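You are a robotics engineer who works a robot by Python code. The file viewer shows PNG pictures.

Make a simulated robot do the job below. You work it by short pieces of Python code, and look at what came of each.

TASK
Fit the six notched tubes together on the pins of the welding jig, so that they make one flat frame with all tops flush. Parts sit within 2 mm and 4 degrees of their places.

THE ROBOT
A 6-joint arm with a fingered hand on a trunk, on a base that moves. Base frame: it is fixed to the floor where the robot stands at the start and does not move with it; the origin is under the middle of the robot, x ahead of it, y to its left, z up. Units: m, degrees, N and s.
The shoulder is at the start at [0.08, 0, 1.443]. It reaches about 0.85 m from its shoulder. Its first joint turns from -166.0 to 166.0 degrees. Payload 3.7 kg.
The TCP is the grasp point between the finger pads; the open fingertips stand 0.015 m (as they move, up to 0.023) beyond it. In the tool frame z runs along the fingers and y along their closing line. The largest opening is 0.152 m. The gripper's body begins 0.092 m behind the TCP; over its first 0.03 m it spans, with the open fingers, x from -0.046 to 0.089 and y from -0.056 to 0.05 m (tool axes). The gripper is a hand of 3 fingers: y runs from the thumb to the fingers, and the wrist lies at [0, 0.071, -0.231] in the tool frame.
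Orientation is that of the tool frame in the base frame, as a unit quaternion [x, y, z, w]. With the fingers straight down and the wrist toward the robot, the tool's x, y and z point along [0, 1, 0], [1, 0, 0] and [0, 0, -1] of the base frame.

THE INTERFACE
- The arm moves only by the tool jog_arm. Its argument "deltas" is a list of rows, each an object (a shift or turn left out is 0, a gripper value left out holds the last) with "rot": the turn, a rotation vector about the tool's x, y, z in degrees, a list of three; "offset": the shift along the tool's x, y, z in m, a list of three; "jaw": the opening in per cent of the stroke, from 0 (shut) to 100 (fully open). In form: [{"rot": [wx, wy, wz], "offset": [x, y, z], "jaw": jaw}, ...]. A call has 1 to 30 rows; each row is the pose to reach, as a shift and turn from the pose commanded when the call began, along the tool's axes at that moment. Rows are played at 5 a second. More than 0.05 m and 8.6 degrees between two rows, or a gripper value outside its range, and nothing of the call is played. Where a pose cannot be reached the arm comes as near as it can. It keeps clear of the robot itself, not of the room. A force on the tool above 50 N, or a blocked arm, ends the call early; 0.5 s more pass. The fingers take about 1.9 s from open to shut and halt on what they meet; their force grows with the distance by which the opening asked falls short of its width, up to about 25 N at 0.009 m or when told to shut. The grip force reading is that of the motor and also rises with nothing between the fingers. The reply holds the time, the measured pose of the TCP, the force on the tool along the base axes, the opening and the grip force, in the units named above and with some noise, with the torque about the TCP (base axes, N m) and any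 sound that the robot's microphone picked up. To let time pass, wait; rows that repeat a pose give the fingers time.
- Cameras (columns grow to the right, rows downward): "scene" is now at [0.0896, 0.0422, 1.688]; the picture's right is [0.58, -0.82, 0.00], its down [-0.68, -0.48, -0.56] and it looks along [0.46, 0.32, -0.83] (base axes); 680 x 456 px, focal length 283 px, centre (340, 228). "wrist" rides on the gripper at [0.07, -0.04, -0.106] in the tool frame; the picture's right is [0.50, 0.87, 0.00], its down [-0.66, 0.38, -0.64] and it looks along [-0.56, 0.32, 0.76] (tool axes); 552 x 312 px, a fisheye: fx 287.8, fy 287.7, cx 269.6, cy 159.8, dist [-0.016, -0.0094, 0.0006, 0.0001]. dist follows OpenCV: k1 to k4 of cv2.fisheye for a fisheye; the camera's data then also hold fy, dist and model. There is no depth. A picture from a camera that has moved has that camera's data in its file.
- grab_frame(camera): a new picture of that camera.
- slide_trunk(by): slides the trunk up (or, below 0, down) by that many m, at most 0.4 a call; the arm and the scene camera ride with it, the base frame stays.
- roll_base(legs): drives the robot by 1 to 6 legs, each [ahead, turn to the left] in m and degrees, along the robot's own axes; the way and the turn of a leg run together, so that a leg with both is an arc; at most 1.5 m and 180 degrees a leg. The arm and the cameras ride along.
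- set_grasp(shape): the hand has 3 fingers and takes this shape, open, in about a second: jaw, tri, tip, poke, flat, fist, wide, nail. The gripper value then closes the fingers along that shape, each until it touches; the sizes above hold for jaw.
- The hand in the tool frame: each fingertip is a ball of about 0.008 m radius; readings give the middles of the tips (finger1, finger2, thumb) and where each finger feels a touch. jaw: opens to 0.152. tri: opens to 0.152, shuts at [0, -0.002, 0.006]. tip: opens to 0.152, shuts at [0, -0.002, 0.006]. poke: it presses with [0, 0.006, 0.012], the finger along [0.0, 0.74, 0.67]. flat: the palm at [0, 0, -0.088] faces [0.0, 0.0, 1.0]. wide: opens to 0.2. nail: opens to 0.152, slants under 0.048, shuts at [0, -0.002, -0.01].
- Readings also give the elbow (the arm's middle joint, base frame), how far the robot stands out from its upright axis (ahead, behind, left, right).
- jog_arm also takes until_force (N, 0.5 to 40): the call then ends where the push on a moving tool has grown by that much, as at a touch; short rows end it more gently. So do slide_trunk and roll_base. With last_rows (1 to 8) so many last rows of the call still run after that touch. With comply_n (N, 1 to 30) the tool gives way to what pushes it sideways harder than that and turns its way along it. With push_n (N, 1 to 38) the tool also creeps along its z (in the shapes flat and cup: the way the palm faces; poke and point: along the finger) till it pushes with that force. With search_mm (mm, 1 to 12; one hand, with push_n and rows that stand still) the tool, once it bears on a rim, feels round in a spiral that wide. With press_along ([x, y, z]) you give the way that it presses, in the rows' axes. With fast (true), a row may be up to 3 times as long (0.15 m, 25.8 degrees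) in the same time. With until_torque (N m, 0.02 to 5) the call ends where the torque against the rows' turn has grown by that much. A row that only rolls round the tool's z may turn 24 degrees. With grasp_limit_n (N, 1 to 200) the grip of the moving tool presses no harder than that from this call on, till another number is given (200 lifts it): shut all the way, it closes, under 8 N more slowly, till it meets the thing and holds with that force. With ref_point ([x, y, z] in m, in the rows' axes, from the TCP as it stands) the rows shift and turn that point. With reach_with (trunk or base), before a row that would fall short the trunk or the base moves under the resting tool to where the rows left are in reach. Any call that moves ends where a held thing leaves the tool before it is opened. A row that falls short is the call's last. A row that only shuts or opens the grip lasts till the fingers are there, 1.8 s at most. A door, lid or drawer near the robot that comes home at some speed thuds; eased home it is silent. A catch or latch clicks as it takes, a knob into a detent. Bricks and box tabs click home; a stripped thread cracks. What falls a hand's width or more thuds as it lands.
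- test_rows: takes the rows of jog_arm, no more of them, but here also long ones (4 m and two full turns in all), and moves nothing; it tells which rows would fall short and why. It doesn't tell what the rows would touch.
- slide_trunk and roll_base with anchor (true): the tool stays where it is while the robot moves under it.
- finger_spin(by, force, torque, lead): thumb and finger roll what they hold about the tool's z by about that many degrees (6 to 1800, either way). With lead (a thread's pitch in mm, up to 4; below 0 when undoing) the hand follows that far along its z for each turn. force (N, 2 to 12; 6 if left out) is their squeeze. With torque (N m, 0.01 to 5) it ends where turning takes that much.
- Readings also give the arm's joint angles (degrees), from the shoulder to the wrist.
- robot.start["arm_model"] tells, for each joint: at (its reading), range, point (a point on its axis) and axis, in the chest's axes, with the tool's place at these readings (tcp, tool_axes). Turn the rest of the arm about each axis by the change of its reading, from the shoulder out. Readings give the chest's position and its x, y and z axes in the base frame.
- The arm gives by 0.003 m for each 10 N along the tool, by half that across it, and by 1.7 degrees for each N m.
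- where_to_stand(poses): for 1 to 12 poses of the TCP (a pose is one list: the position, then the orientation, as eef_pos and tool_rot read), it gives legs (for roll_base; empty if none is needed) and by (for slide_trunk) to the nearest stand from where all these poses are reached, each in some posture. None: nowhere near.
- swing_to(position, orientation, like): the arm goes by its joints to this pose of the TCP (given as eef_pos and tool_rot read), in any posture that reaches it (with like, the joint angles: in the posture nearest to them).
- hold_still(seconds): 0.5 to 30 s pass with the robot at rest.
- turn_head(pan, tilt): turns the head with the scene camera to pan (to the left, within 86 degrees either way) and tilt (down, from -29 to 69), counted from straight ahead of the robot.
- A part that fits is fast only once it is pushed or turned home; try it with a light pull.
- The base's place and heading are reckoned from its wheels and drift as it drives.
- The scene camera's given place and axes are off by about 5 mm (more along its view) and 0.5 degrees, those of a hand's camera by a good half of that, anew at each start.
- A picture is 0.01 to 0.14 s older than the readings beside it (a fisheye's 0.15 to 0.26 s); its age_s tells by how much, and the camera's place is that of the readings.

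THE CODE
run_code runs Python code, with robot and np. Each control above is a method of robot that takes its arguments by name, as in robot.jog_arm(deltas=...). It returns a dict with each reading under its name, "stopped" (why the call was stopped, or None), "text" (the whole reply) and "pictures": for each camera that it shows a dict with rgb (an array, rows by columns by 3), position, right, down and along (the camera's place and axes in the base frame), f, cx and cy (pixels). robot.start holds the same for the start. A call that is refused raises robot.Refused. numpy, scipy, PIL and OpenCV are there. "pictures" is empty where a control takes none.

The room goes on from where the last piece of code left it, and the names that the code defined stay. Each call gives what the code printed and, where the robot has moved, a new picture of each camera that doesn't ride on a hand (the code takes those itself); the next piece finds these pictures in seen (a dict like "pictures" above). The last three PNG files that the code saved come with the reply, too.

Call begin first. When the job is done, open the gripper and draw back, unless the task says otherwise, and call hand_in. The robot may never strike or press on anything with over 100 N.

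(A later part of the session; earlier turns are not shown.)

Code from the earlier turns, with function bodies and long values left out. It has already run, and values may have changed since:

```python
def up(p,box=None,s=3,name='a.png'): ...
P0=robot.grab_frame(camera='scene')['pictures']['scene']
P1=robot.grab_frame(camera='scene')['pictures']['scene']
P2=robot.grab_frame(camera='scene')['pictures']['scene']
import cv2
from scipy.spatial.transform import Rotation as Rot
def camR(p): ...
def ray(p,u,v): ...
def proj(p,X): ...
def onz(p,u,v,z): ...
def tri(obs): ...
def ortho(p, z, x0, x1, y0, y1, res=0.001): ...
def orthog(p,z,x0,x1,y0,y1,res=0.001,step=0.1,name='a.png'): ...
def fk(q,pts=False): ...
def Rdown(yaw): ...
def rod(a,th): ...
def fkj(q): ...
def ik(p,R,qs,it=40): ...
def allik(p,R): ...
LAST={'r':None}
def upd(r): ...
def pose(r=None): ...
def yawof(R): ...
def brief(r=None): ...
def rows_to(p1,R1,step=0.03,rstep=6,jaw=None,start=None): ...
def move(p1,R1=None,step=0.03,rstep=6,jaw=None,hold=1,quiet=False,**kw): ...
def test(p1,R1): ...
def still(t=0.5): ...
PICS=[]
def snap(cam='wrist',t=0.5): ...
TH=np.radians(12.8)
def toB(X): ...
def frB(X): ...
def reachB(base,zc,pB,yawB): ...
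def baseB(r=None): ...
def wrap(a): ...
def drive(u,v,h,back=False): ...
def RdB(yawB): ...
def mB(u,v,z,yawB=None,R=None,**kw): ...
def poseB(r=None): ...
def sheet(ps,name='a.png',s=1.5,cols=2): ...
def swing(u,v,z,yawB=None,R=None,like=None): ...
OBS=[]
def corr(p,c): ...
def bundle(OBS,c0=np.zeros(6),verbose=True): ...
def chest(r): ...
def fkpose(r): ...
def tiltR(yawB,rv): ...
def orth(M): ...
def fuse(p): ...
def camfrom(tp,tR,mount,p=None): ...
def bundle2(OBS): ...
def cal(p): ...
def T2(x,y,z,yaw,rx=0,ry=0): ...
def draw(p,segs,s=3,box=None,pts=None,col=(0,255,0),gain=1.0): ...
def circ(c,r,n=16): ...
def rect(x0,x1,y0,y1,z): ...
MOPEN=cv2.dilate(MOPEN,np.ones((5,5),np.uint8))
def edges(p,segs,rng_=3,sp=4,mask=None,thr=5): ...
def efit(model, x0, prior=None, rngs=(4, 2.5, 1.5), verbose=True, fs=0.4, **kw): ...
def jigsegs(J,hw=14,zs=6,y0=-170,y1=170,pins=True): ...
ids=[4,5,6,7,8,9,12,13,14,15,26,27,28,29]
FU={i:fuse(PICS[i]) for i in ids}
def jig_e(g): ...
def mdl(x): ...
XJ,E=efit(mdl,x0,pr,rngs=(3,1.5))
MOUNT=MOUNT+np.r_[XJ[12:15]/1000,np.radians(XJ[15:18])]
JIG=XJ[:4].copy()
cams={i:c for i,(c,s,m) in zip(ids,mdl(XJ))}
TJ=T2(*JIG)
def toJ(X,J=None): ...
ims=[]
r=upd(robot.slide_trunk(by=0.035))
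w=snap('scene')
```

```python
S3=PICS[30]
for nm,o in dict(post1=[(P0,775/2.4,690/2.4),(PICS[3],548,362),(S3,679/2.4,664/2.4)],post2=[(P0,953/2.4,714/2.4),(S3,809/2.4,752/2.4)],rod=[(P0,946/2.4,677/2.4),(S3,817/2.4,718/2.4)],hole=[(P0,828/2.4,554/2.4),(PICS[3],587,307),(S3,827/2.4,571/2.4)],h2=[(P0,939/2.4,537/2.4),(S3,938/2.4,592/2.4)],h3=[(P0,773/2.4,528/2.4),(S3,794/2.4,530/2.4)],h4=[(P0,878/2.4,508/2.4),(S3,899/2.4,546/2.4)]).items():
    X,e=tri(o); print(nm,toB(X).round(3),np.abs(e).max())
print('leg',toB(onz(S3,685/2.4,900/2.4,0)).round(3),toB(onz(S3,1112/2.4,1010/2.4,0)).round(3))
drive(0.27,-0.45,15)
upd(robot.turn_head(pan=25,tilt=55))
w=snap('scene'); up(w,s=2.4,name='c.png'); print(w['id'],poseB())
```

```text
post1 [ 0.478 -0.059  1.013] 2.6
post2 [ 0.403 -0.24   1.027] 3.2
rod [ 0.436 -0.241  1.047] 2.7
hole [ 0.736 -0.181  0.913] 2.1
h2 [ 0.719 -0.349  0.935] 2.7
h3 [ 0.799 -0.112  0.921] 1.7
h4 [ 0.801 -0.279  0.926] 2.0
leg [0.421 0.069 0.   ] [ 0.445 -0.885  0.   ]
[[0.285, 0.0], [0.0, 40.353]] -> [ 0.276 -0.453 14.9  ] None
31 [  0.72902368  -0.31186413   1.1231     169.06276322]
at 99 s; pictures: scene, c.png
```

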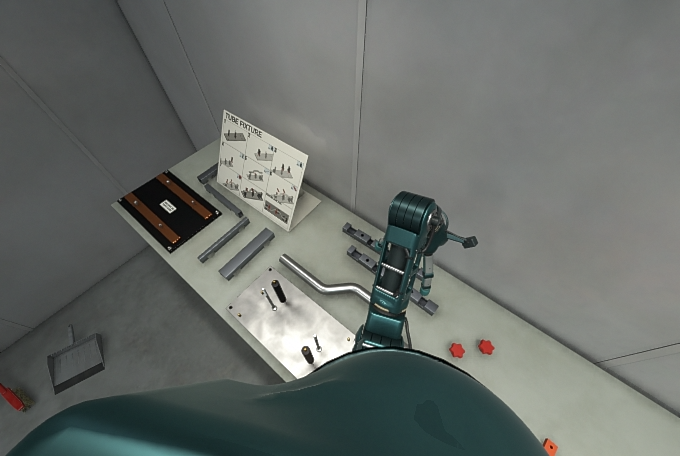

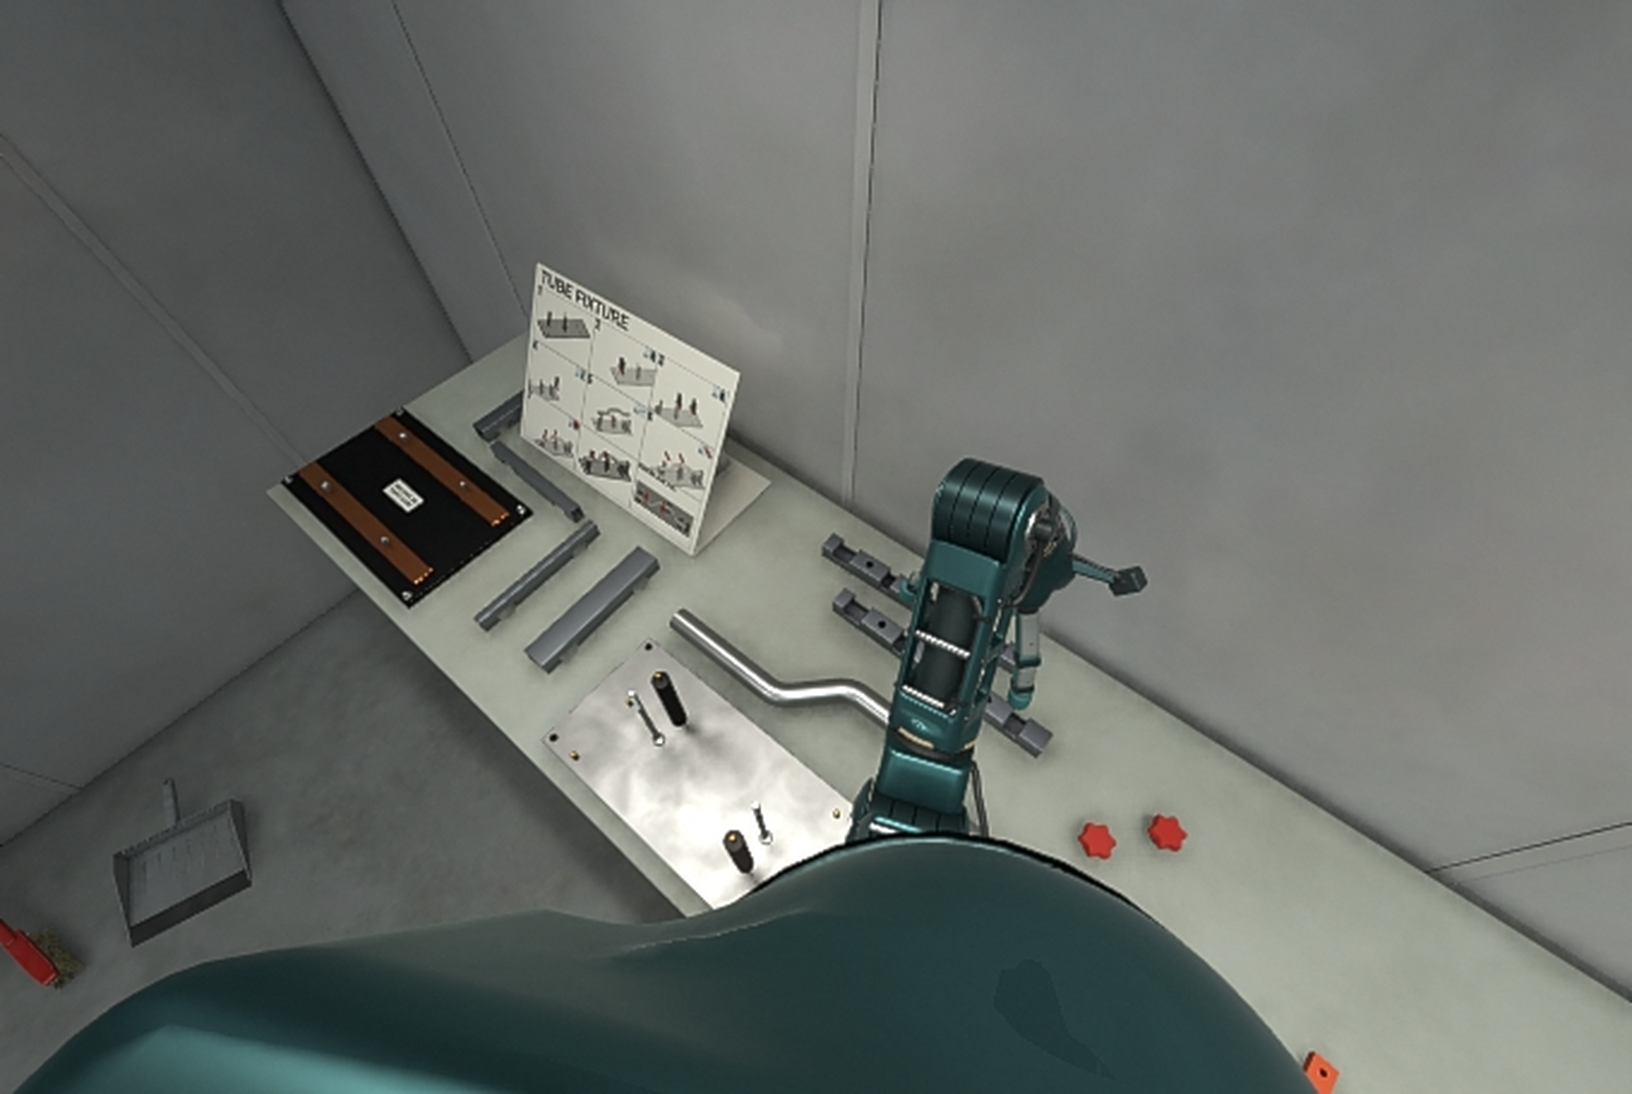

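```python
L=[]
for u,v,z,y in [(0.77,-0.42,1.0,155),(0.76,-0.42,0.94,155),(0.77,-0.32,0.95,160),(0.77,-0.22,0.95,170),(0.76,-0.14,0.96,180),(0.70,-0.27,0.97,160)]:
    t=test(frB([u,v,z]),RdB(y))
    if t.startswith('every row'):
        mB(u,v,z,y); L.append(snap()); print(toB(LAST['r']['elbow']).round(3))
    else: print(t)
sheet(L)
```

```text
p [ 0.8435 -0.2388  1.0017] yaw 167.9 z [-0.004 -0.001 -1.   ] F [-0.3, 0.0, -0.1] T [-0.01, -0.01, 0.0] gap 0.1518 gf 0.1 q [8.3, 11.7, 0.0, 103.9, -19.9, -80.9, -151.4] stop None
[ 0.457 -0.423  1.151]
p [ 0.8327 -0.2391  0.9412] yaw 167.9 z [-0.004 -0.001 -1.   ] F [0.3, -0.5, -1.6] T [0.0, 0.0, 0.01] gap 0.1518 gf 0.1 q [7.7, 7.9, 0.0, 95.5, -21.4, -69.7, -146.4] stop None
[ 0.436 -0.423  1.144]
p [ 0.8251 -0.1405  0.9477] yaw 172.6 z [ 0.008 -0.003 -1.   ] F [0.3, 0.3, 0.0] T [0.0, -0.01, 0.0] gap 0.1518 gf 0.0 q [-6.4, 13.4, 0.0, 89.5, -26.9, -72.4, -137.3] stop None
[ 0.459 -0.391  1.155]
p [ 0.8001 -0.0461  0.9506] yaw -177.3 z [-0.006  0.006 -1.   ] F [1.0, 0.1, 0.5] T [0.02, -0.01, 0.0] gap 0.1518 gf 0.1 q [-17.6, 19.7, 0.0, 80.9, -27.0, -71.3, -135.2] stop None
[ 0.476 -0.357  1.167]
p [0.7717 0.0305 0.9606] yaw -167.1 z [ 0.006 -0.002 -1.   ] F [-0.4, -0.1, -0.1] T [-0.02, 0.0, -0.02] gap 0.1518 gf 0.2 q [-26.3, 25.5, 0.0, 73.2, -27.3, -68.5, -135.7] stop None
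[ 0.488 -0.316  1.185]
p [ 0.7421 -0.1074  0.9699] yaw 172.9 z [-0.001  0.001 -1.   ] F [0.0, -0.3, -0.9] T [0.0, 0.01, 0.0] gap 0.1518 gf 0.0 q [-18.9, 7.1, 0.0, 103.1, -31.3, -84.8, -130.5] stop None
[ 0.419 -0.39   1.141]
at 111 s; pictures: scene, a.png
```

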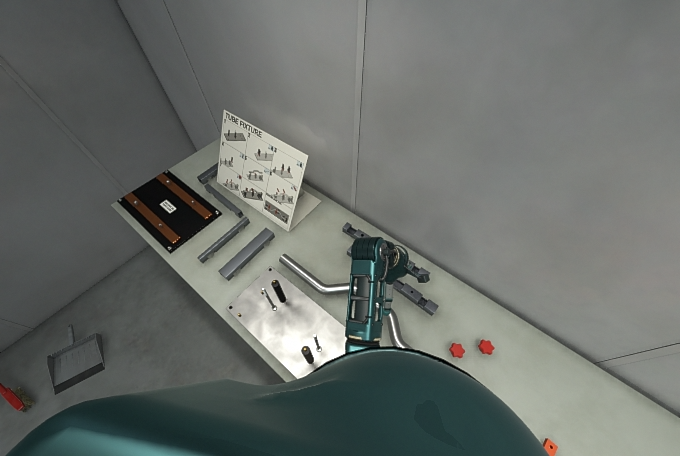

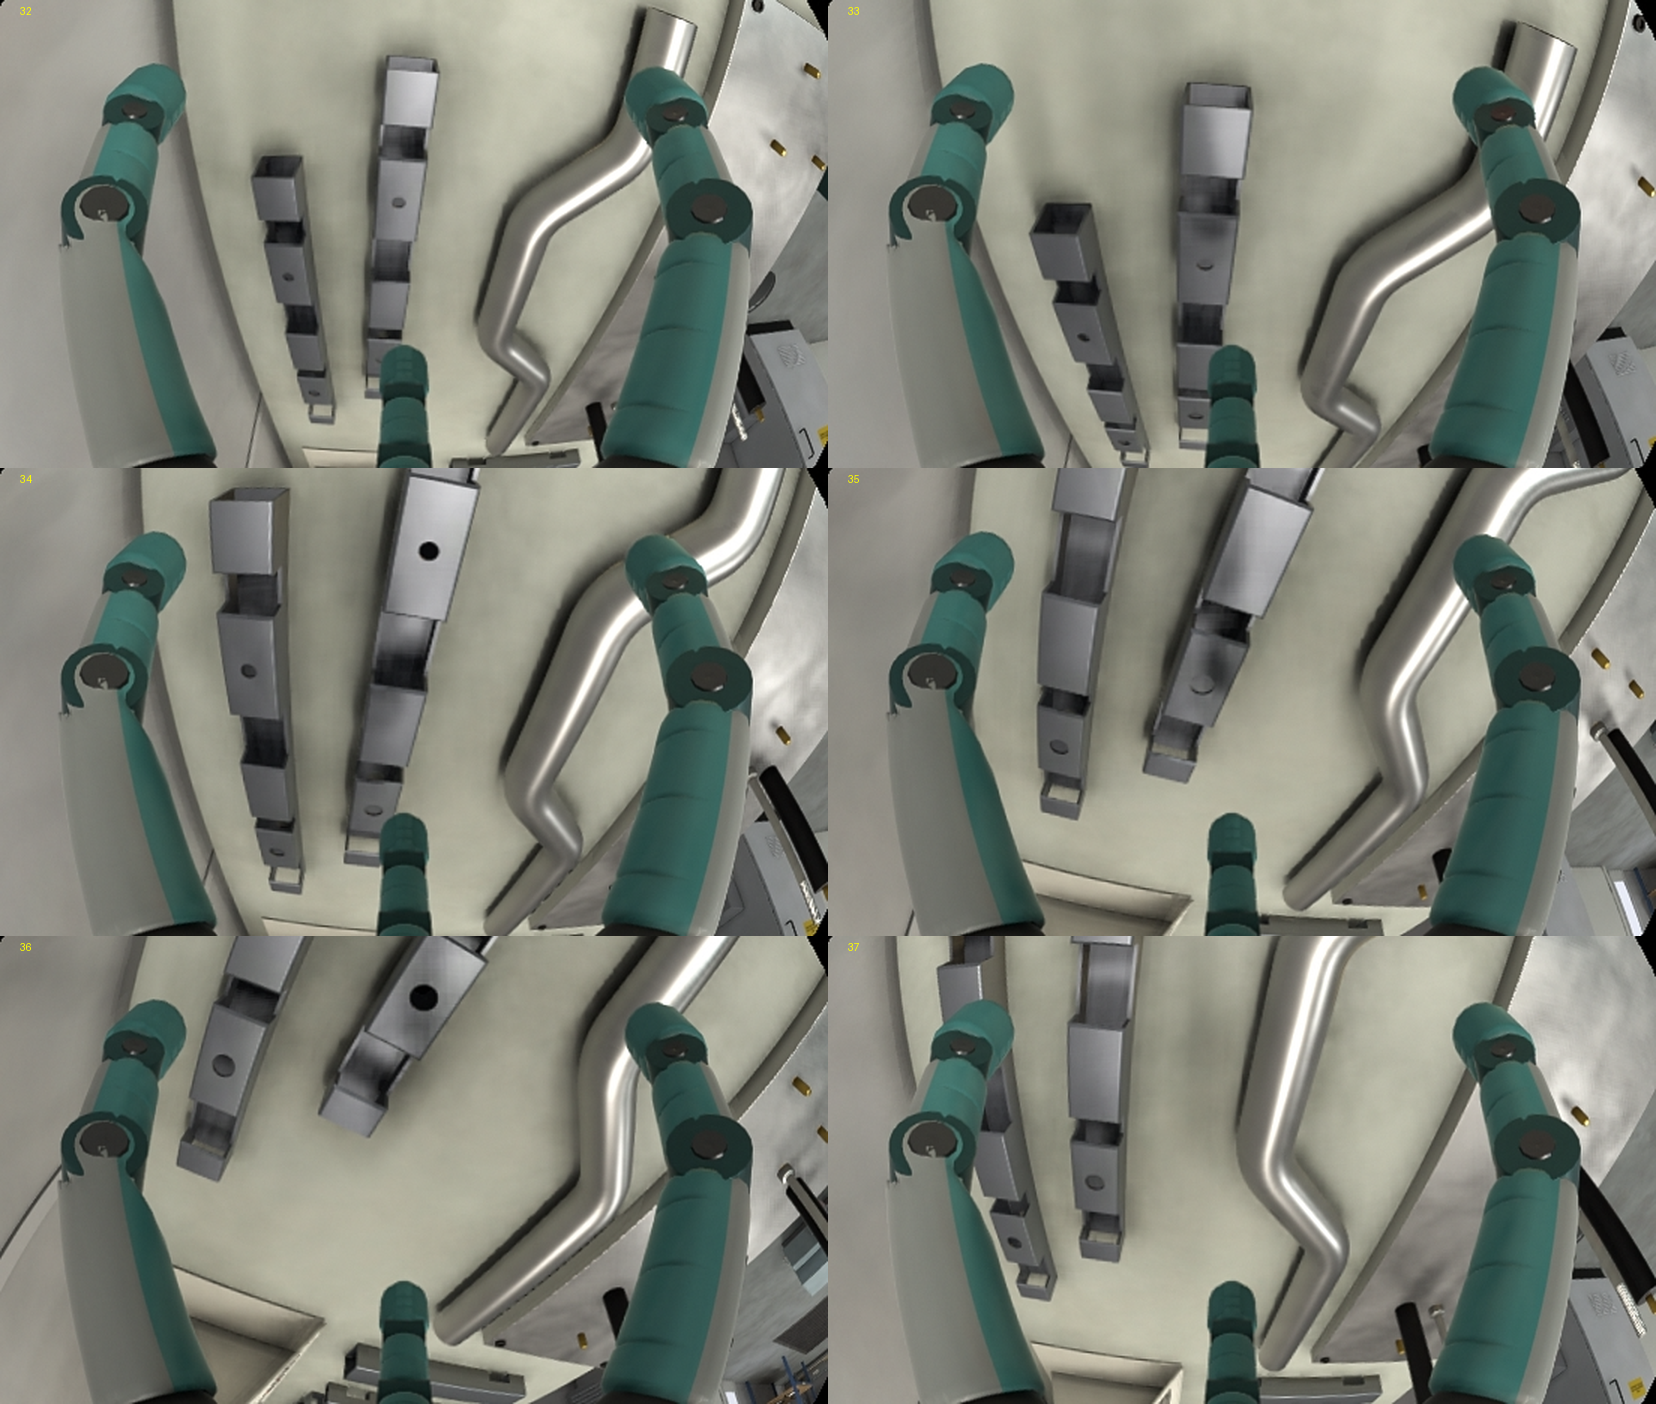

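```python
def sh(i,k,X,Y): return (cal(PICS[i]),(X-(k%2)*828+.5)/1.5-.5,(Y-(k//2)*468+.5)/1.5-.5)
H={}
for nm,o in dict(s1=[(32,399,202),(33,1205,264),(34,429,551)],b1=[(33,1193,415),(34,373,810),(35,1202,684),(36,424,997),(37,1095,1182)],s2=[(32,288,277),(33,1084,337),(34,249,671)],b2=[(32,314,393),(34,277,851),(35,1059,746),(36,224,1065),(37,1015,1242)]).items():
    X,e=tri([sh(i,i-32,a,b) for i,a,b in o]); H[nm]=toB(X)*1000; print(nm,H[nm].round(1),np.abs(e).max())
zt=np.mean([h[2] for h in H.values()])/1000
for i,pts in {33:[(1184,107),(1251,109),(1183,175),(1243,179),(1178,211),(1238,215),(1179,301),(1228,304)],34:[(413,475),(479,483),(385,612),(447,621),(370,684),(425,689),(361,762),(409,767)],35:[(1247,486),(1312,510),(1205,595),(1265,617),(1196,627),(1247,643),(1166,713),(1213,727),(1146,755),(1191,765),(1143,772),(1188,783)],36:[(366,1028),(417,1058),(333,1086),(384,1110),(320,1113),(369,1137)]}.items():
    print(i,[ (toB(onz(*sh(i,i-32,a,b),zt))*1000)[:2].round(1).tolist() for a,b in pts])
```

```text
s1 [ 766.6 -344.1  883.6] 0.7
b1 [ 767.3 -169.6  882.8] 1.8
s2 [ 843.5 -269.5  883.1] 0.4
b2 [835.3 -95.1 882.4] 0.6
33 [[780.4, -429.1], [753.3, -430.4], [779.7, -396.4], [753.0, -396.6], [781.6, -376.4], [753.3, -376.5], [780.5, -313.2], [752.6, -313.3]]
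34 [[778.8, -374.4], [753.2, -376.5], [779.9, -312.3], [752.0, -312.8], [781.4, -271.7], [754.1, -273.5], [779.7, -214.9], [751.6, -215.8]]
35 [[780.5, -269.0], [752.6, -269.3], [780.3, -217.0], [751.5, -215.7], [779.1, -200.1], [754.1, -199.9], [778.9, -144.6], [752.0, -143.6], [782.1, -108.5], [754.6, -109.6], [780.7, -92.6], [751.7, -92.6]]
36 [[781.2, -144.2], [754.0, -142.7], [781.2, -110.2], [753.4, -110.5], [780.5, -93.1], [752.3, -92.4]]
at 111 s; pictures: none, as the robot has not moved
```

```python
def rail_e(g,holes=True):
    hw=g[0]; b=g[1:11]; S=[]
    for k in range(5): S+=rect(-hw,hw,b[2*k],b[2*k+1],0)
    if holes: S+=circ((0,92,0),g[11],8)+circ((0,-83,0),g[12],8)
    return S
GR=np.array([14.5,-170,-135,-114.5,-52,-11,45,61,118,151,170,6.3,4.3])
ids=list(range(32,38)); FU.update({i:fuse(PICS[i]) for i in ids})
def prep(p):
    if '_f' not in p: p['_f']=np.sqrt(p['rgb'].astype(float)*255)*0.5+p['rgb']*0.5
for i in ids: prep(PICS[i])
def pc(i,d=np.zeros(6)):
    if i not in FU: FU[i]=fuse(PICS[i]); prep(PICS[i])
    return camfrom(FU[i][0]+d[:3]/1000,Rot.from_rotvec(np.radians(d[3:])).as_matrix()@FU[i][1],MOUNT,PICS[i])
def mdl(x):
    S0_=np.array(rail_e(x[7:20])); S=np.r_[T2(x[0],x[1],x[6],x[2])(S0_),T2(x[3],x[4],x[6],x[5])(S0_)]
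    return [(pc(i,x[20+6*k:26+6*k]),S,MOPEN) for k,i in enumerate(ids)]
x0=np.r_[766.9,-261.3,-0.2,839.6,-186.7,2.7,883,GR,np.zeros(36)]
XR,E=efit(mdl,x0,np.r_[[20]*20,([.12]*3+[.02]*3)*6],rngs=(2.5,1.5,1.2))
print(XR[:7].round(2),XR[7:20].round(2))
M=mdl(XR)
sheet([draw(M[k][0],M[k][1],s=4,box=(110,0,360,312),pts=E[k][:,2:4]) for k in (2,3)],s=1)
```

```text
n 1259 mad 0.17 x [ 7.6596e+02 -2.6050e+02 -1.5000e-01  8.4004e+02 -1.8591e+02  2.5400e+00
  8.8202e+02  1.4190e+01 -1.6987e+02 -1.3648e+02 -1.1555e+02 -5.1900e+01
 -1.0960e+01  4.5800e+01] sd [0.19 0.24 0.03 0.2  0.29 0.03 0.23 0.03 0.25 0.22 0.22 0.17 0.19 0.15]
[ 7.6596e+02 -2.6050e+02 -1.5000e-01  8.4004e+02 -1.8591e+02  2.5400e+00
  8.8202e+02] [  14.19 -169.87 -136.48 -115.55  -51.9   -10.96   45.8    61.39  118.02
  151.6   169.63    6.77    4.64]
at 111 s; pictures: a.png
```

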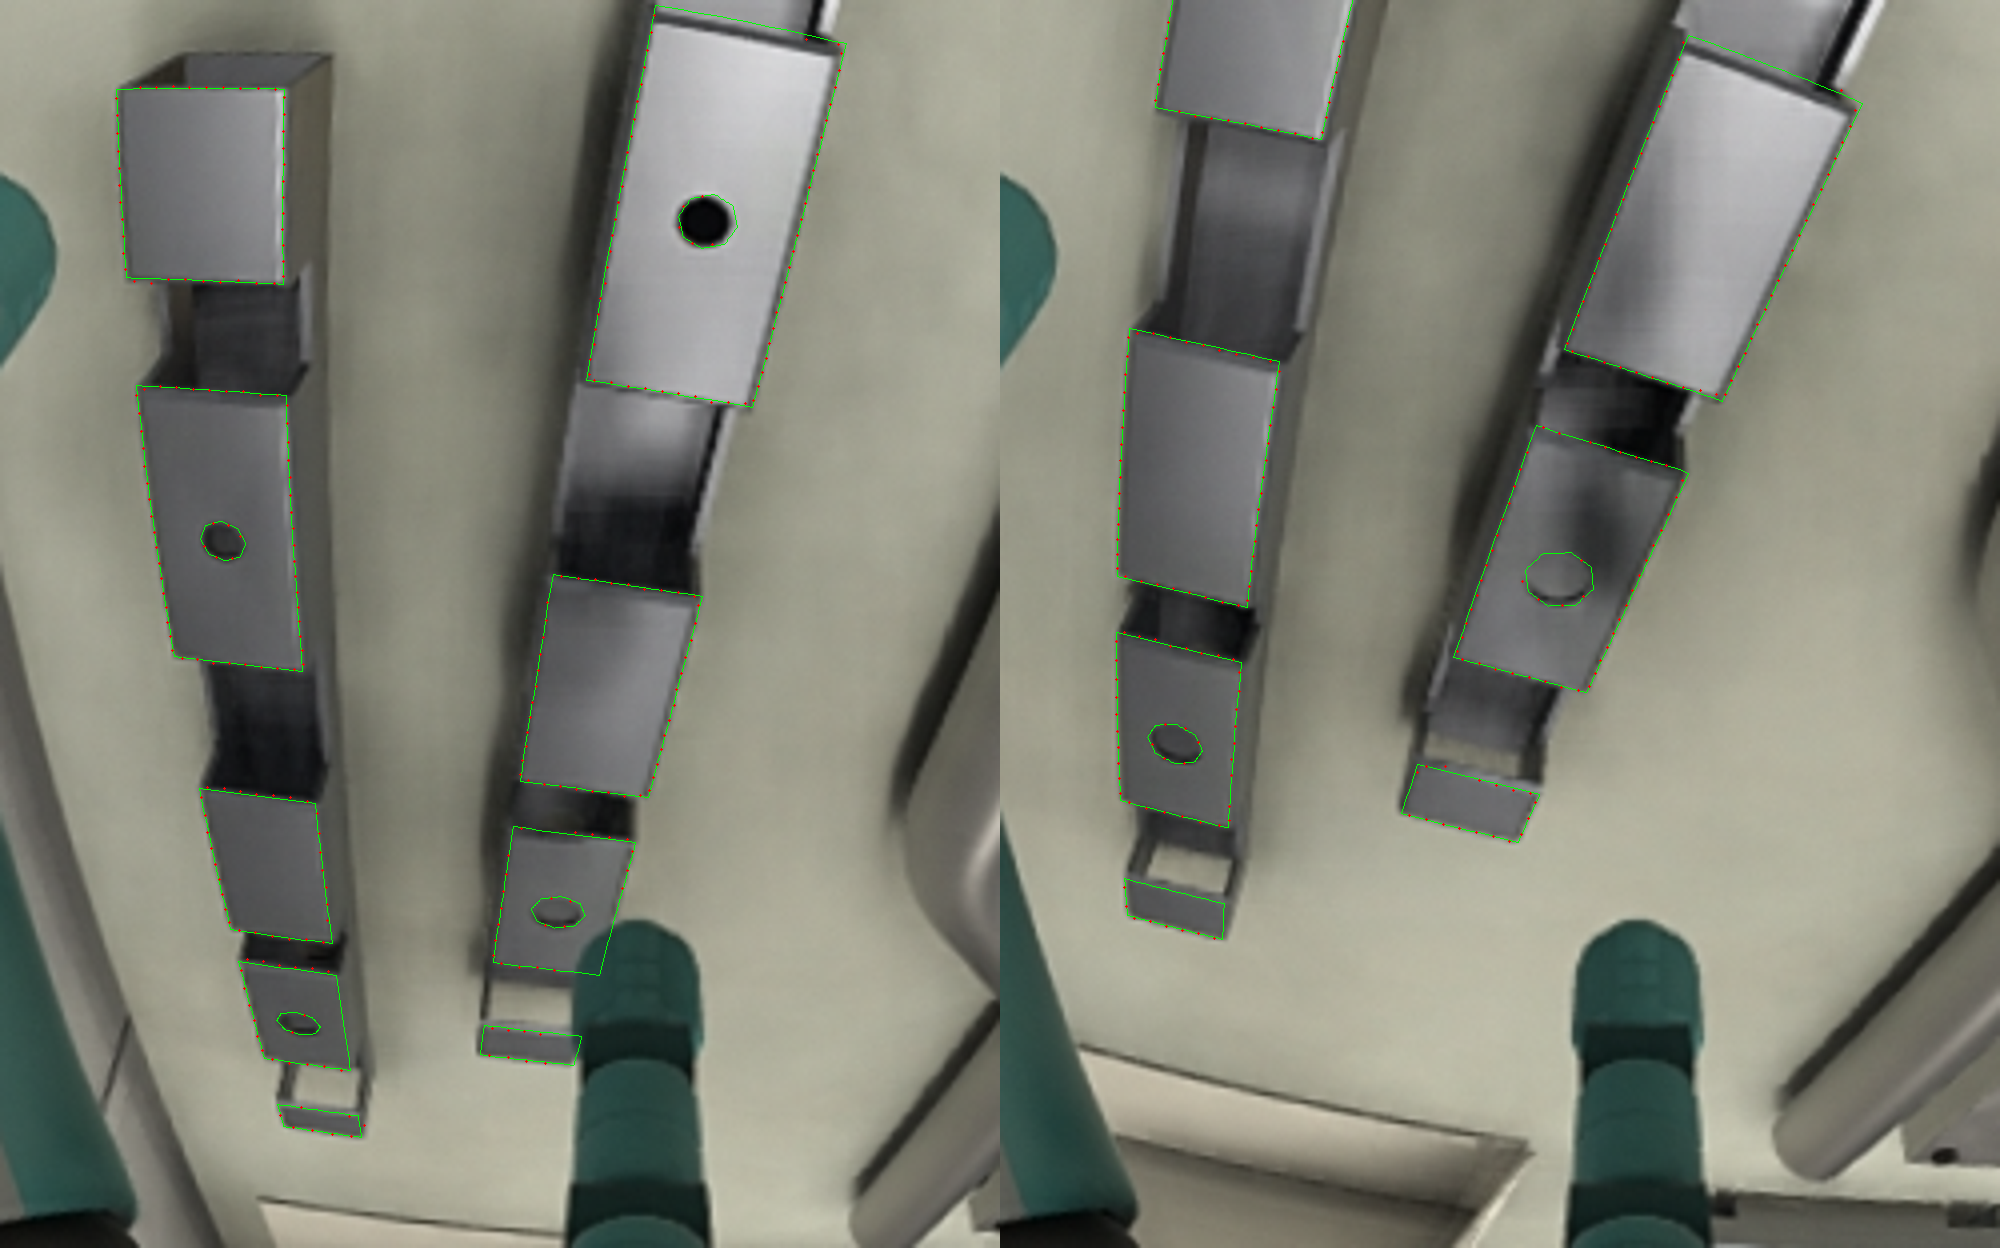

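```python
GR=XR[7:20].copy(); R1=np.r_[XR[0],XR[1],XR[6],XR[2]]; R2=np.r_[XR[3],XR[4],XR[6],XR[5]]
def jaw(j,n=3,**kw):
    r=upd(robot.jog_arm(deltas=[{'jaw':float(j)}]*n,**kw)); return r
mB(0.7734-0.015,-0.243,0.95,180)
L=[]
for j in (70,50,42,35,28,20,12):
    r=jaw(j); print(j,r['finger_gap'],r['fingertips'],r['grasp_force'])
    if j in(42,28): L.append(snap())
jaw(42)
sheet(L,s=2,cols=1)
```

```text
p [ 0.7934 -0.0666  0.9505] yaw -167.2 z [-0.005 -0.003 -1.   ] F [-0.6, -0.1, -0.8] T [0.0, 0.0, 0.01] gap 0.1518 gf 0.0 q [-14.7, 15.0, 0.0, 87.9, -20.0, -68.3, -148.8] stop None
70 0.1042 [[0.0528, 0.0294, 0.0065], [-0.0526, 0.0297, 0.0056], [0.0002, -0.0616, 0.0064]] 0.0
50 0.0758 [[0.0398, 0.0232, 0.0059], [-0.0391, 0.0232, 0.006], [0.0002, -0.0457, 0.0061]] 0.0
42 0.0609 [[0.0345, 0.0201, 0.0067], [-0.033, 0.0197, 0.0058], [0.0001, -0.0398, 0.0071]] 0.1
35 0.0541 [[0.0296, 0.0168, 0.0061], [-0.0305, 0.0167, 0.0063], [-0.0004, -0.0347, 0.006]] 0.0
28 0.0424 [[0.0247, 0.0151, 0.0061], [-0.0256, 0.0146, 0.0057], [-0.0002, -0.0291, 0.0058]] 0.1
20 0.0304 [[0.0198, 0.0107, 0.0063], [-0.0208, 0.0104, 0.0066], [0.0, -0.0234, 0.0062]] 0.0
12 0.0177 [[0.0121, 0.0073, 0.0055], [-0.0114, 0.0076, 0.0049], [0.0, -0.0172, 0.0051]] 0.1
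at 124 s; pictures: scene, a.png
```

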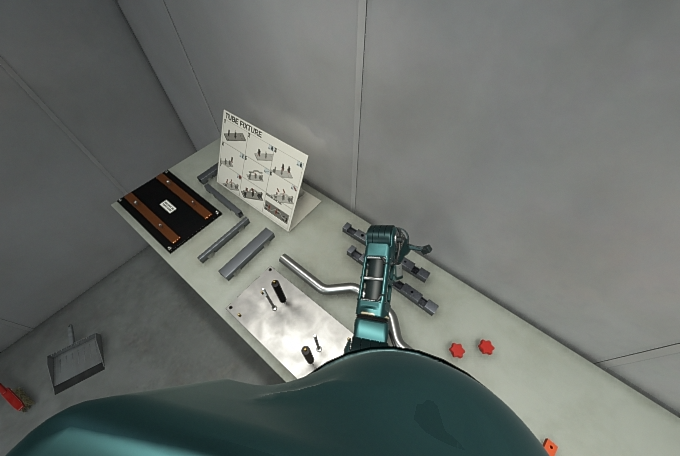

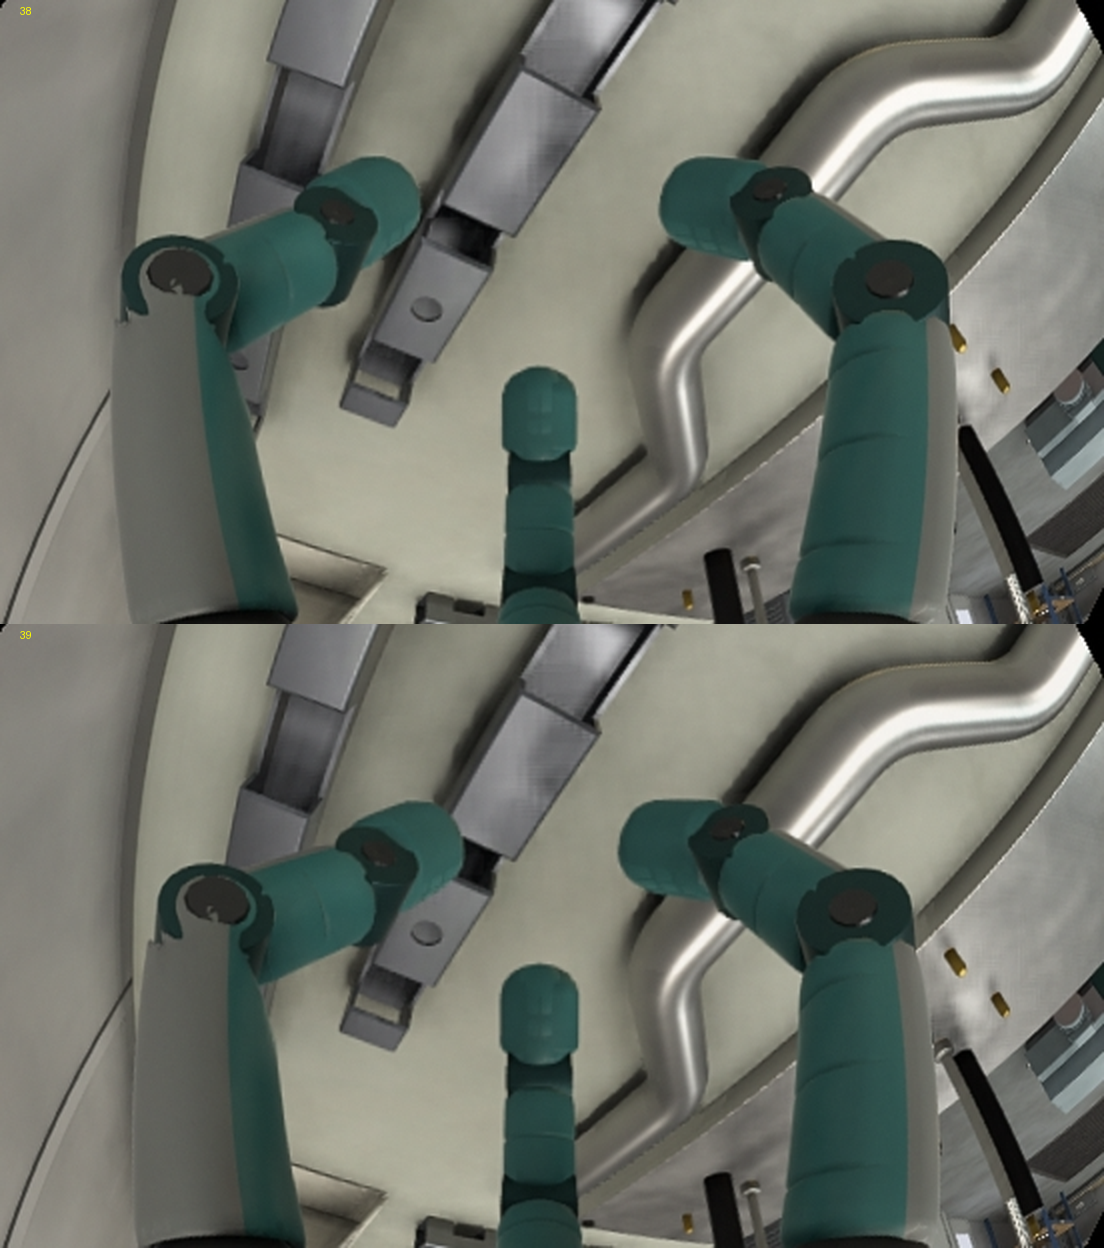

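```python
CT=camfrom(np.zeros(3),np.eye(3),MOUNT)
def onx(u,v,x):
    d=ray(CT,u,v); return (CT['position']+d*(x-CT['position'][0])/d[0])*1000
print('jaw42',[onx(u/2,v/2,0.009).round(1) for u,v in [(336,212),(179,272),(297,200),(125,255)]])
print('jaw28',[onx(u/2,(v-624)/2,0.009).round(1) for u,v in [(377,851),(217,902),(338,838),(162,885)]])
c=cal(PICS[38]); print('table back',[toB(onz(c,u/2,v/2,0.853)).round(3) for u,v in [(165,10),(140,150)]])
print('table back',[toB(onz(*sh(33,1,a,b),0.853)).round(3) for a,b in [(928,10),(1060,440)]])
# wall seam seen from two stands
print('wall',toB(tri([(P0,1170/2.4,437/2.4),(S3,1266/2.4,583/2.4)])[0]), toB(tri([(P0,702/2.4,514/2.4),(S3,745/2.4,497/2.4),(PICS[31],847/2.4,503/2.4)])[0]))
def planeof(p,a,b):
    n=np.cross(ray(p,*a),ray(p,*b)); return n/np.linalg.norm(n),p['position']
A=[];b=[]
for p,a_,b_ in [(P0,(1170/2.4,437/2.4),(1388/2.4,5/2.4)),(S3,(1266/2.4,583/2.4),(1628/2.4,147/2.4)),(PICS[31],(1428/2.4,872/2.4),(1630/2.4,823/2.4))]:
    n,o=planeof(p,a_,b_); A.append(n[:2]); b.append(n@(o-[0,0,1.0]))
print(toB(np.r_[np.linalg.lstsq(np.array(A),np.array(b),rcond=None)[0],1]))
```

```text
jaw42 [array([  9. , -47.8, -16.5]), array([  9. , -64.7, -46.4]), array([  9. , -55.4, -18. ]), array([  9. , -73.8, -48. ])]
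jaw28 [array([  9. , -39.7, -15.5]), array([  9. , -59.1, -44.3]), array([  9. , -47.3, -16.8]), array([  9. , -68.1, -45.9])]
table back [array([ 0.918, -0.228,  0.853]), array([ 0.915, -0.161,  0.853])]
table back [array([ 0.92 , -0.474,  0.853]), array([0.934, 0.003, 0.853])]
wall [ 0.84276147 -0.80373358  0.94162915] [ 0.90151306 -0.0009896   0.87506188]
[ 0.80511886 -0.76477905  1.        ]
at 124 s; pictures: none, as the robot has not moved
```

```python
def fingmask(p):
    rgb=p['rgb'].astype(int); teal=((rgb[...,1]-rgb[...,0]>14)&(rgb[...,2]-rgb[...,0]>10)).astype(np.uint8)
    teal=cv2.morphologyEx(teal,cv2.MORPH_OPEN,np.ones((3,3),np.uint8))
    teal=cv2.morphologyEx(teal,cv2.MORPH_CLOSE,cv2.getStructuringElement(cv2.MORPH_ELLIPSE,(31,31)))
    g=p['r']['finger_gap']; xl=int(np.interp(g,[0,0.042,0.061,0.152],[78,64,53,36]))
    cv2.fillPoly(teal,[np.array([(xl+8,130),(xl+50,135),(150,312),(xl,312),(xl-2,200)],np.int32)],1)
    xr=540-xl; cv2.fillPoly(teal,[np.array([(xr-8,135),(xr-50,135),(395,312),(xr,312),(xr+2,200)],np.int32)],1)
    return cv2.dilate(teal,np.ones((9,9),np.uint8))
def jog(dp,dR=None,step=0.01,rstep=3,hold=1,Rref=None,jawv=None,**kw):
    # relative move; dp in the base frame, dR a base-frame rotation
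    R=pose()[1] if Rref is None else Rref
    rows=rows_to(np.asarray(dp,float),(np.eye(3) if dR is None else dR)@R,step,rstep,jawv,start=(np.zeros(3),R))
    return upd(robot.jog_arm(deltas=rows+[rows[-1]]*hold,**kw))
def fine(p,R,w=None,**kw):
    w=w or snap(); tp,tR=fuse(w); return jog(np.asarray(p)-tp,R@tR.T,Rref=tR,**kw)
def fB(w):
    tp,tR=fuse(w); return np.r_[toB(tp)*1000,wrap(yawof(tR)-np.degrees(TH)),np.degrees(toB(tR[:,2])[:2])].round(2)
np.set_printoptions(suppress=True,linewidth=160)
def railfit(w,X0,mask=None,free=(20,20,0.3,5)):
    prep(w); c=cal(w); m=fingmask(w) if mask is None else mask; S=np.array(rail_e(GR))
    x,E=efit(lambda x:[(c,T2(*x)(S),m)],X0,free,rngs=(4,2,1.3))
    return x,draw(c,T2(*x)(S),s=3,pts=E[0][:,2:4])
G1=T2(*R1)([-7.4,16,0]); Rg=RdB(180+R1[3])
jaw(40)
fine(np.r_[G1[:2],0.915],Rg); w=snap(); print(fB(w),toB(G1)*1000)
x,im=railfit(w,R1); im.save('a.png')
```

```text
[ 757.85 -244.51  913.1   180.      0.05    0.24] [ 758.60602219 -244.47849404  882.02072151]
n 21 mad 0.35 x [ 766.64 -262.07  882.05    0.45] sd [0.18 0.5  0.37 0.14]
at 127 s; pictures: scene, a.png
```

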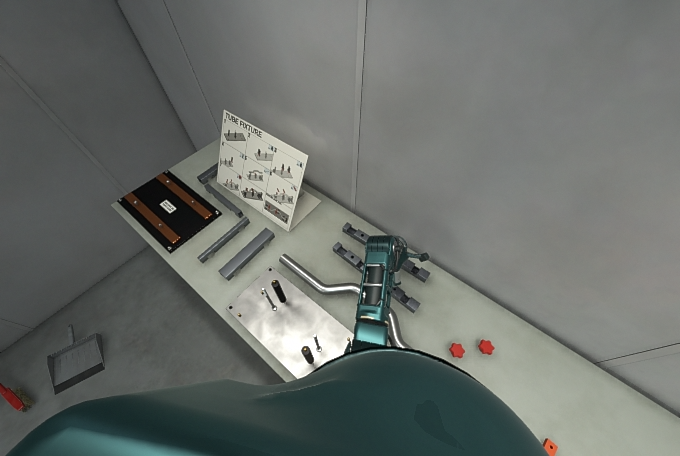

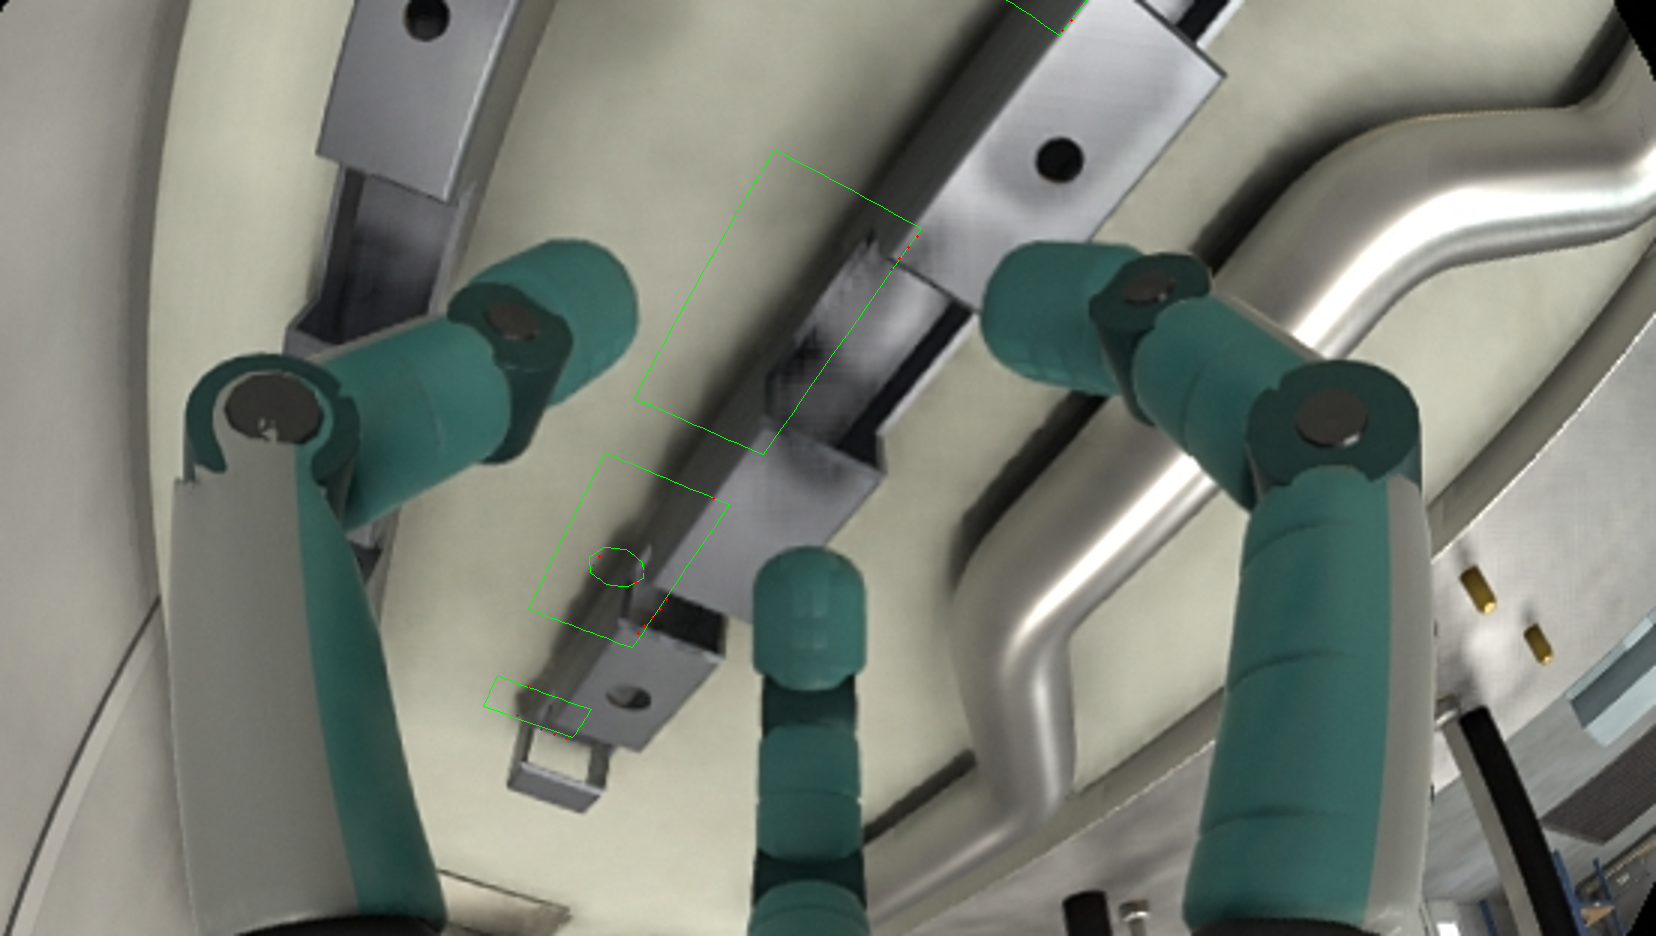

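```python
print(w['r']['text'])
c=cal(w); hs=toB(onz(c,1059/3,160/3,0.882))*1000; hb=toB(onz(c,628/3,697/3,0.882))*1000; print(hs,hb,np.linalg.norm(hs-hb))
print('rail2 small hole',toB(onz(c,427/3,18/3,0.882))*1000, toB(T2(*R2)([0,-83,0]))*1000)
S=np.array(rail_e(GR))
im0=draw(cal(PICS[39]),np.r_[T2(*R1)(S),T2(*R2)(S)],s=1.5)
jog([0,0,0.045],step=0.02); w=snap(); print(fB(w))
d=hb-hs; yw=np.degrees(np.arctan2(-d[0],d[1])); cc=hs+d*83/175
R1n=np.r_[cc[:2],882,yw]; print(R1n)
R1n,im=railfit(w,R1n); R2n,im2=railfit(w,R2)
sheet([im0,draw(cal(w),np.r_[T2(*R1n)(S),T2(*R2n)(S)],s=1.5)],s=1)
```

```text
time_s: 126.8
eef_pos: [0.792, -0.071, 0.9127]
tool_rot: [0.782, -0.624, -0.001, -0.001]
contact_force: [0.6, 0.4, 0.9]
mean force: [-0.03, -0.14, 0.31]
wrist_torque: [0.01, -0.02, -0.01]
finger_gap: 0.0608
grasp_force: 0.1
shape: jaw
fingertips: [[0.0327, 0.0187, 0.0064], [-0.0331, 0.0193, 0.0053], [0.0, -0.0392, 0.0058]]
joint angles: [-14.4, 14.2, 0.0, 81.1, -21.0, -60.7, -145.9]
elbow: [0.5275, -0.2655, 1.1548]
trunk travel left (down, up): [-0.838, 0.002]
robot x, y, heading: [0.3694, -0.3804, 27.7]
stands out: [0.595, 0.268, 0.304, 0.304]
chest position: [0.3711, -0.3805, 1.4769]
chest axes: [[0.8846, 0.4664, 0.0], [-0.4664, 0.8846, 0.0], [0.0, 0.0, 1.0]]
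head pan, tilt: [25.1, 55.0]
[ 739.77816302 -296.46060811  882.        ] [ 744.1619369  -122.45302872  882.        ] 174.06279085201962
rail2 small hole [ 843.00556147 -268.4807766   882.        ] [ 843.70812804 -268.82369499  882.02072151]
[ 758.84 -244.27  958.83  179.99    0.07    0.22]
[ 741.85732434 -213.93129903  882.           -1.44314762]
n 151 mad 0.19 x [ 741.39 -213.5   881.78   -1.52] sd [0.1  0.22 0.26 0.05]
n 47 mad 0.07 x [ 840.41 -185.97  882.16    2.6 ] sd [0.14 0.24 0.4  0.09]
at 128 s; pictures: scene, a.png
```

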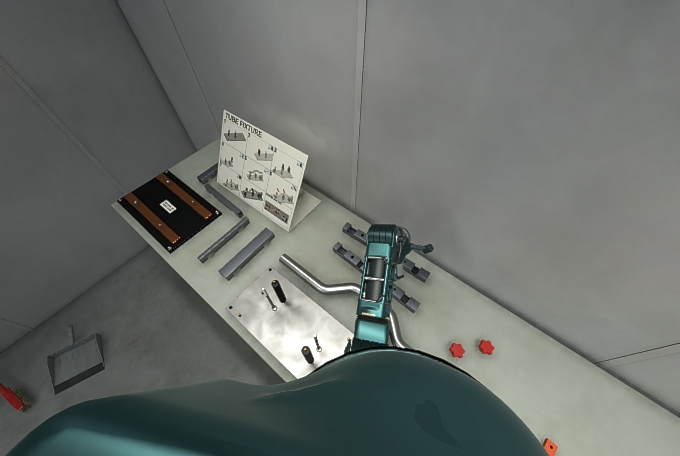

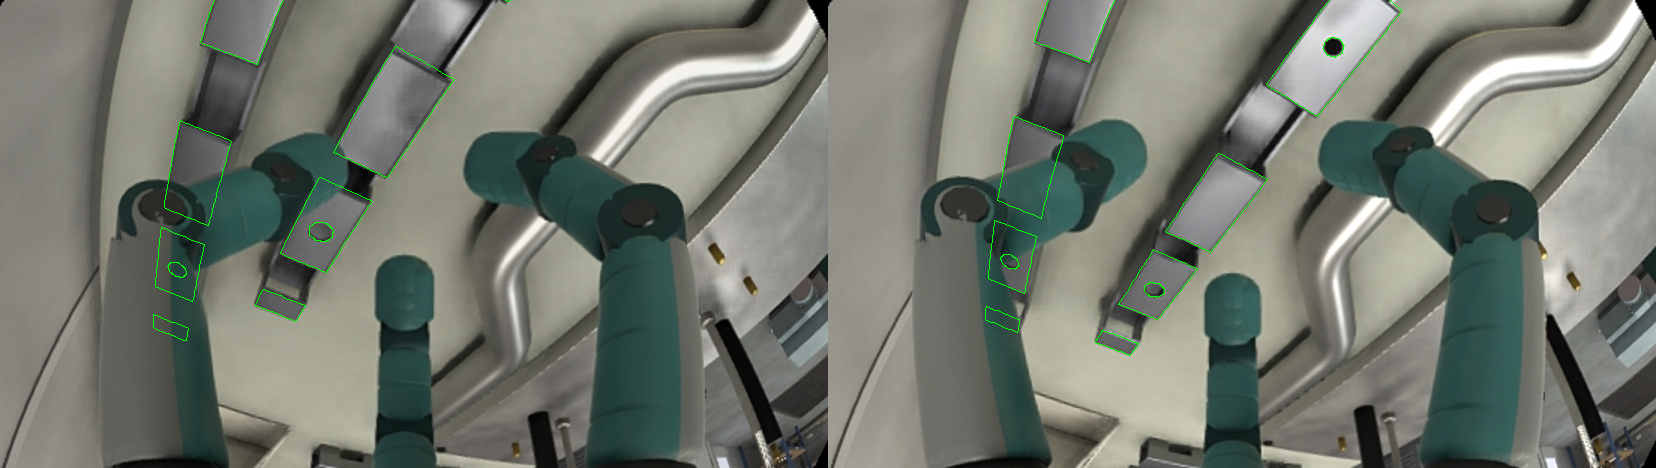

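```python
c=cal(w); print('pipe',[ (toB(onz(c,(a-828)/1.5,b/1.5,0.866))*1000).round() for a,b in [(1350,225),(1440,120),(1330,290)]])
R1=R1n.copy()
G1=T2(*R1)([-7.4,16,0]); Rg=RdB(180+R1[3])
fine(np.r_[G1[:2],0.905],Rg,w); w=snap(); print(fB(w),toB(G1)*1000)
x,im=railfit(w,R1); im.save('a.png')
```

```text
pipe [array([ 661., -215.,  866.]), array([ 662., -298.,  866.]), array([ 636., -165.,  866.])]
[ 733.32 -196.82  904.33  178.4     0.27   -0.3 ] [ 734.41748028 -197.31401561  881.77562351]
n 145 mad 0.28 x [ 740.37 -212.2   880.2    -1.57] sd [0.1  0.17 0.26 0.05]
at 131 s; pictures: scene, a.png
```

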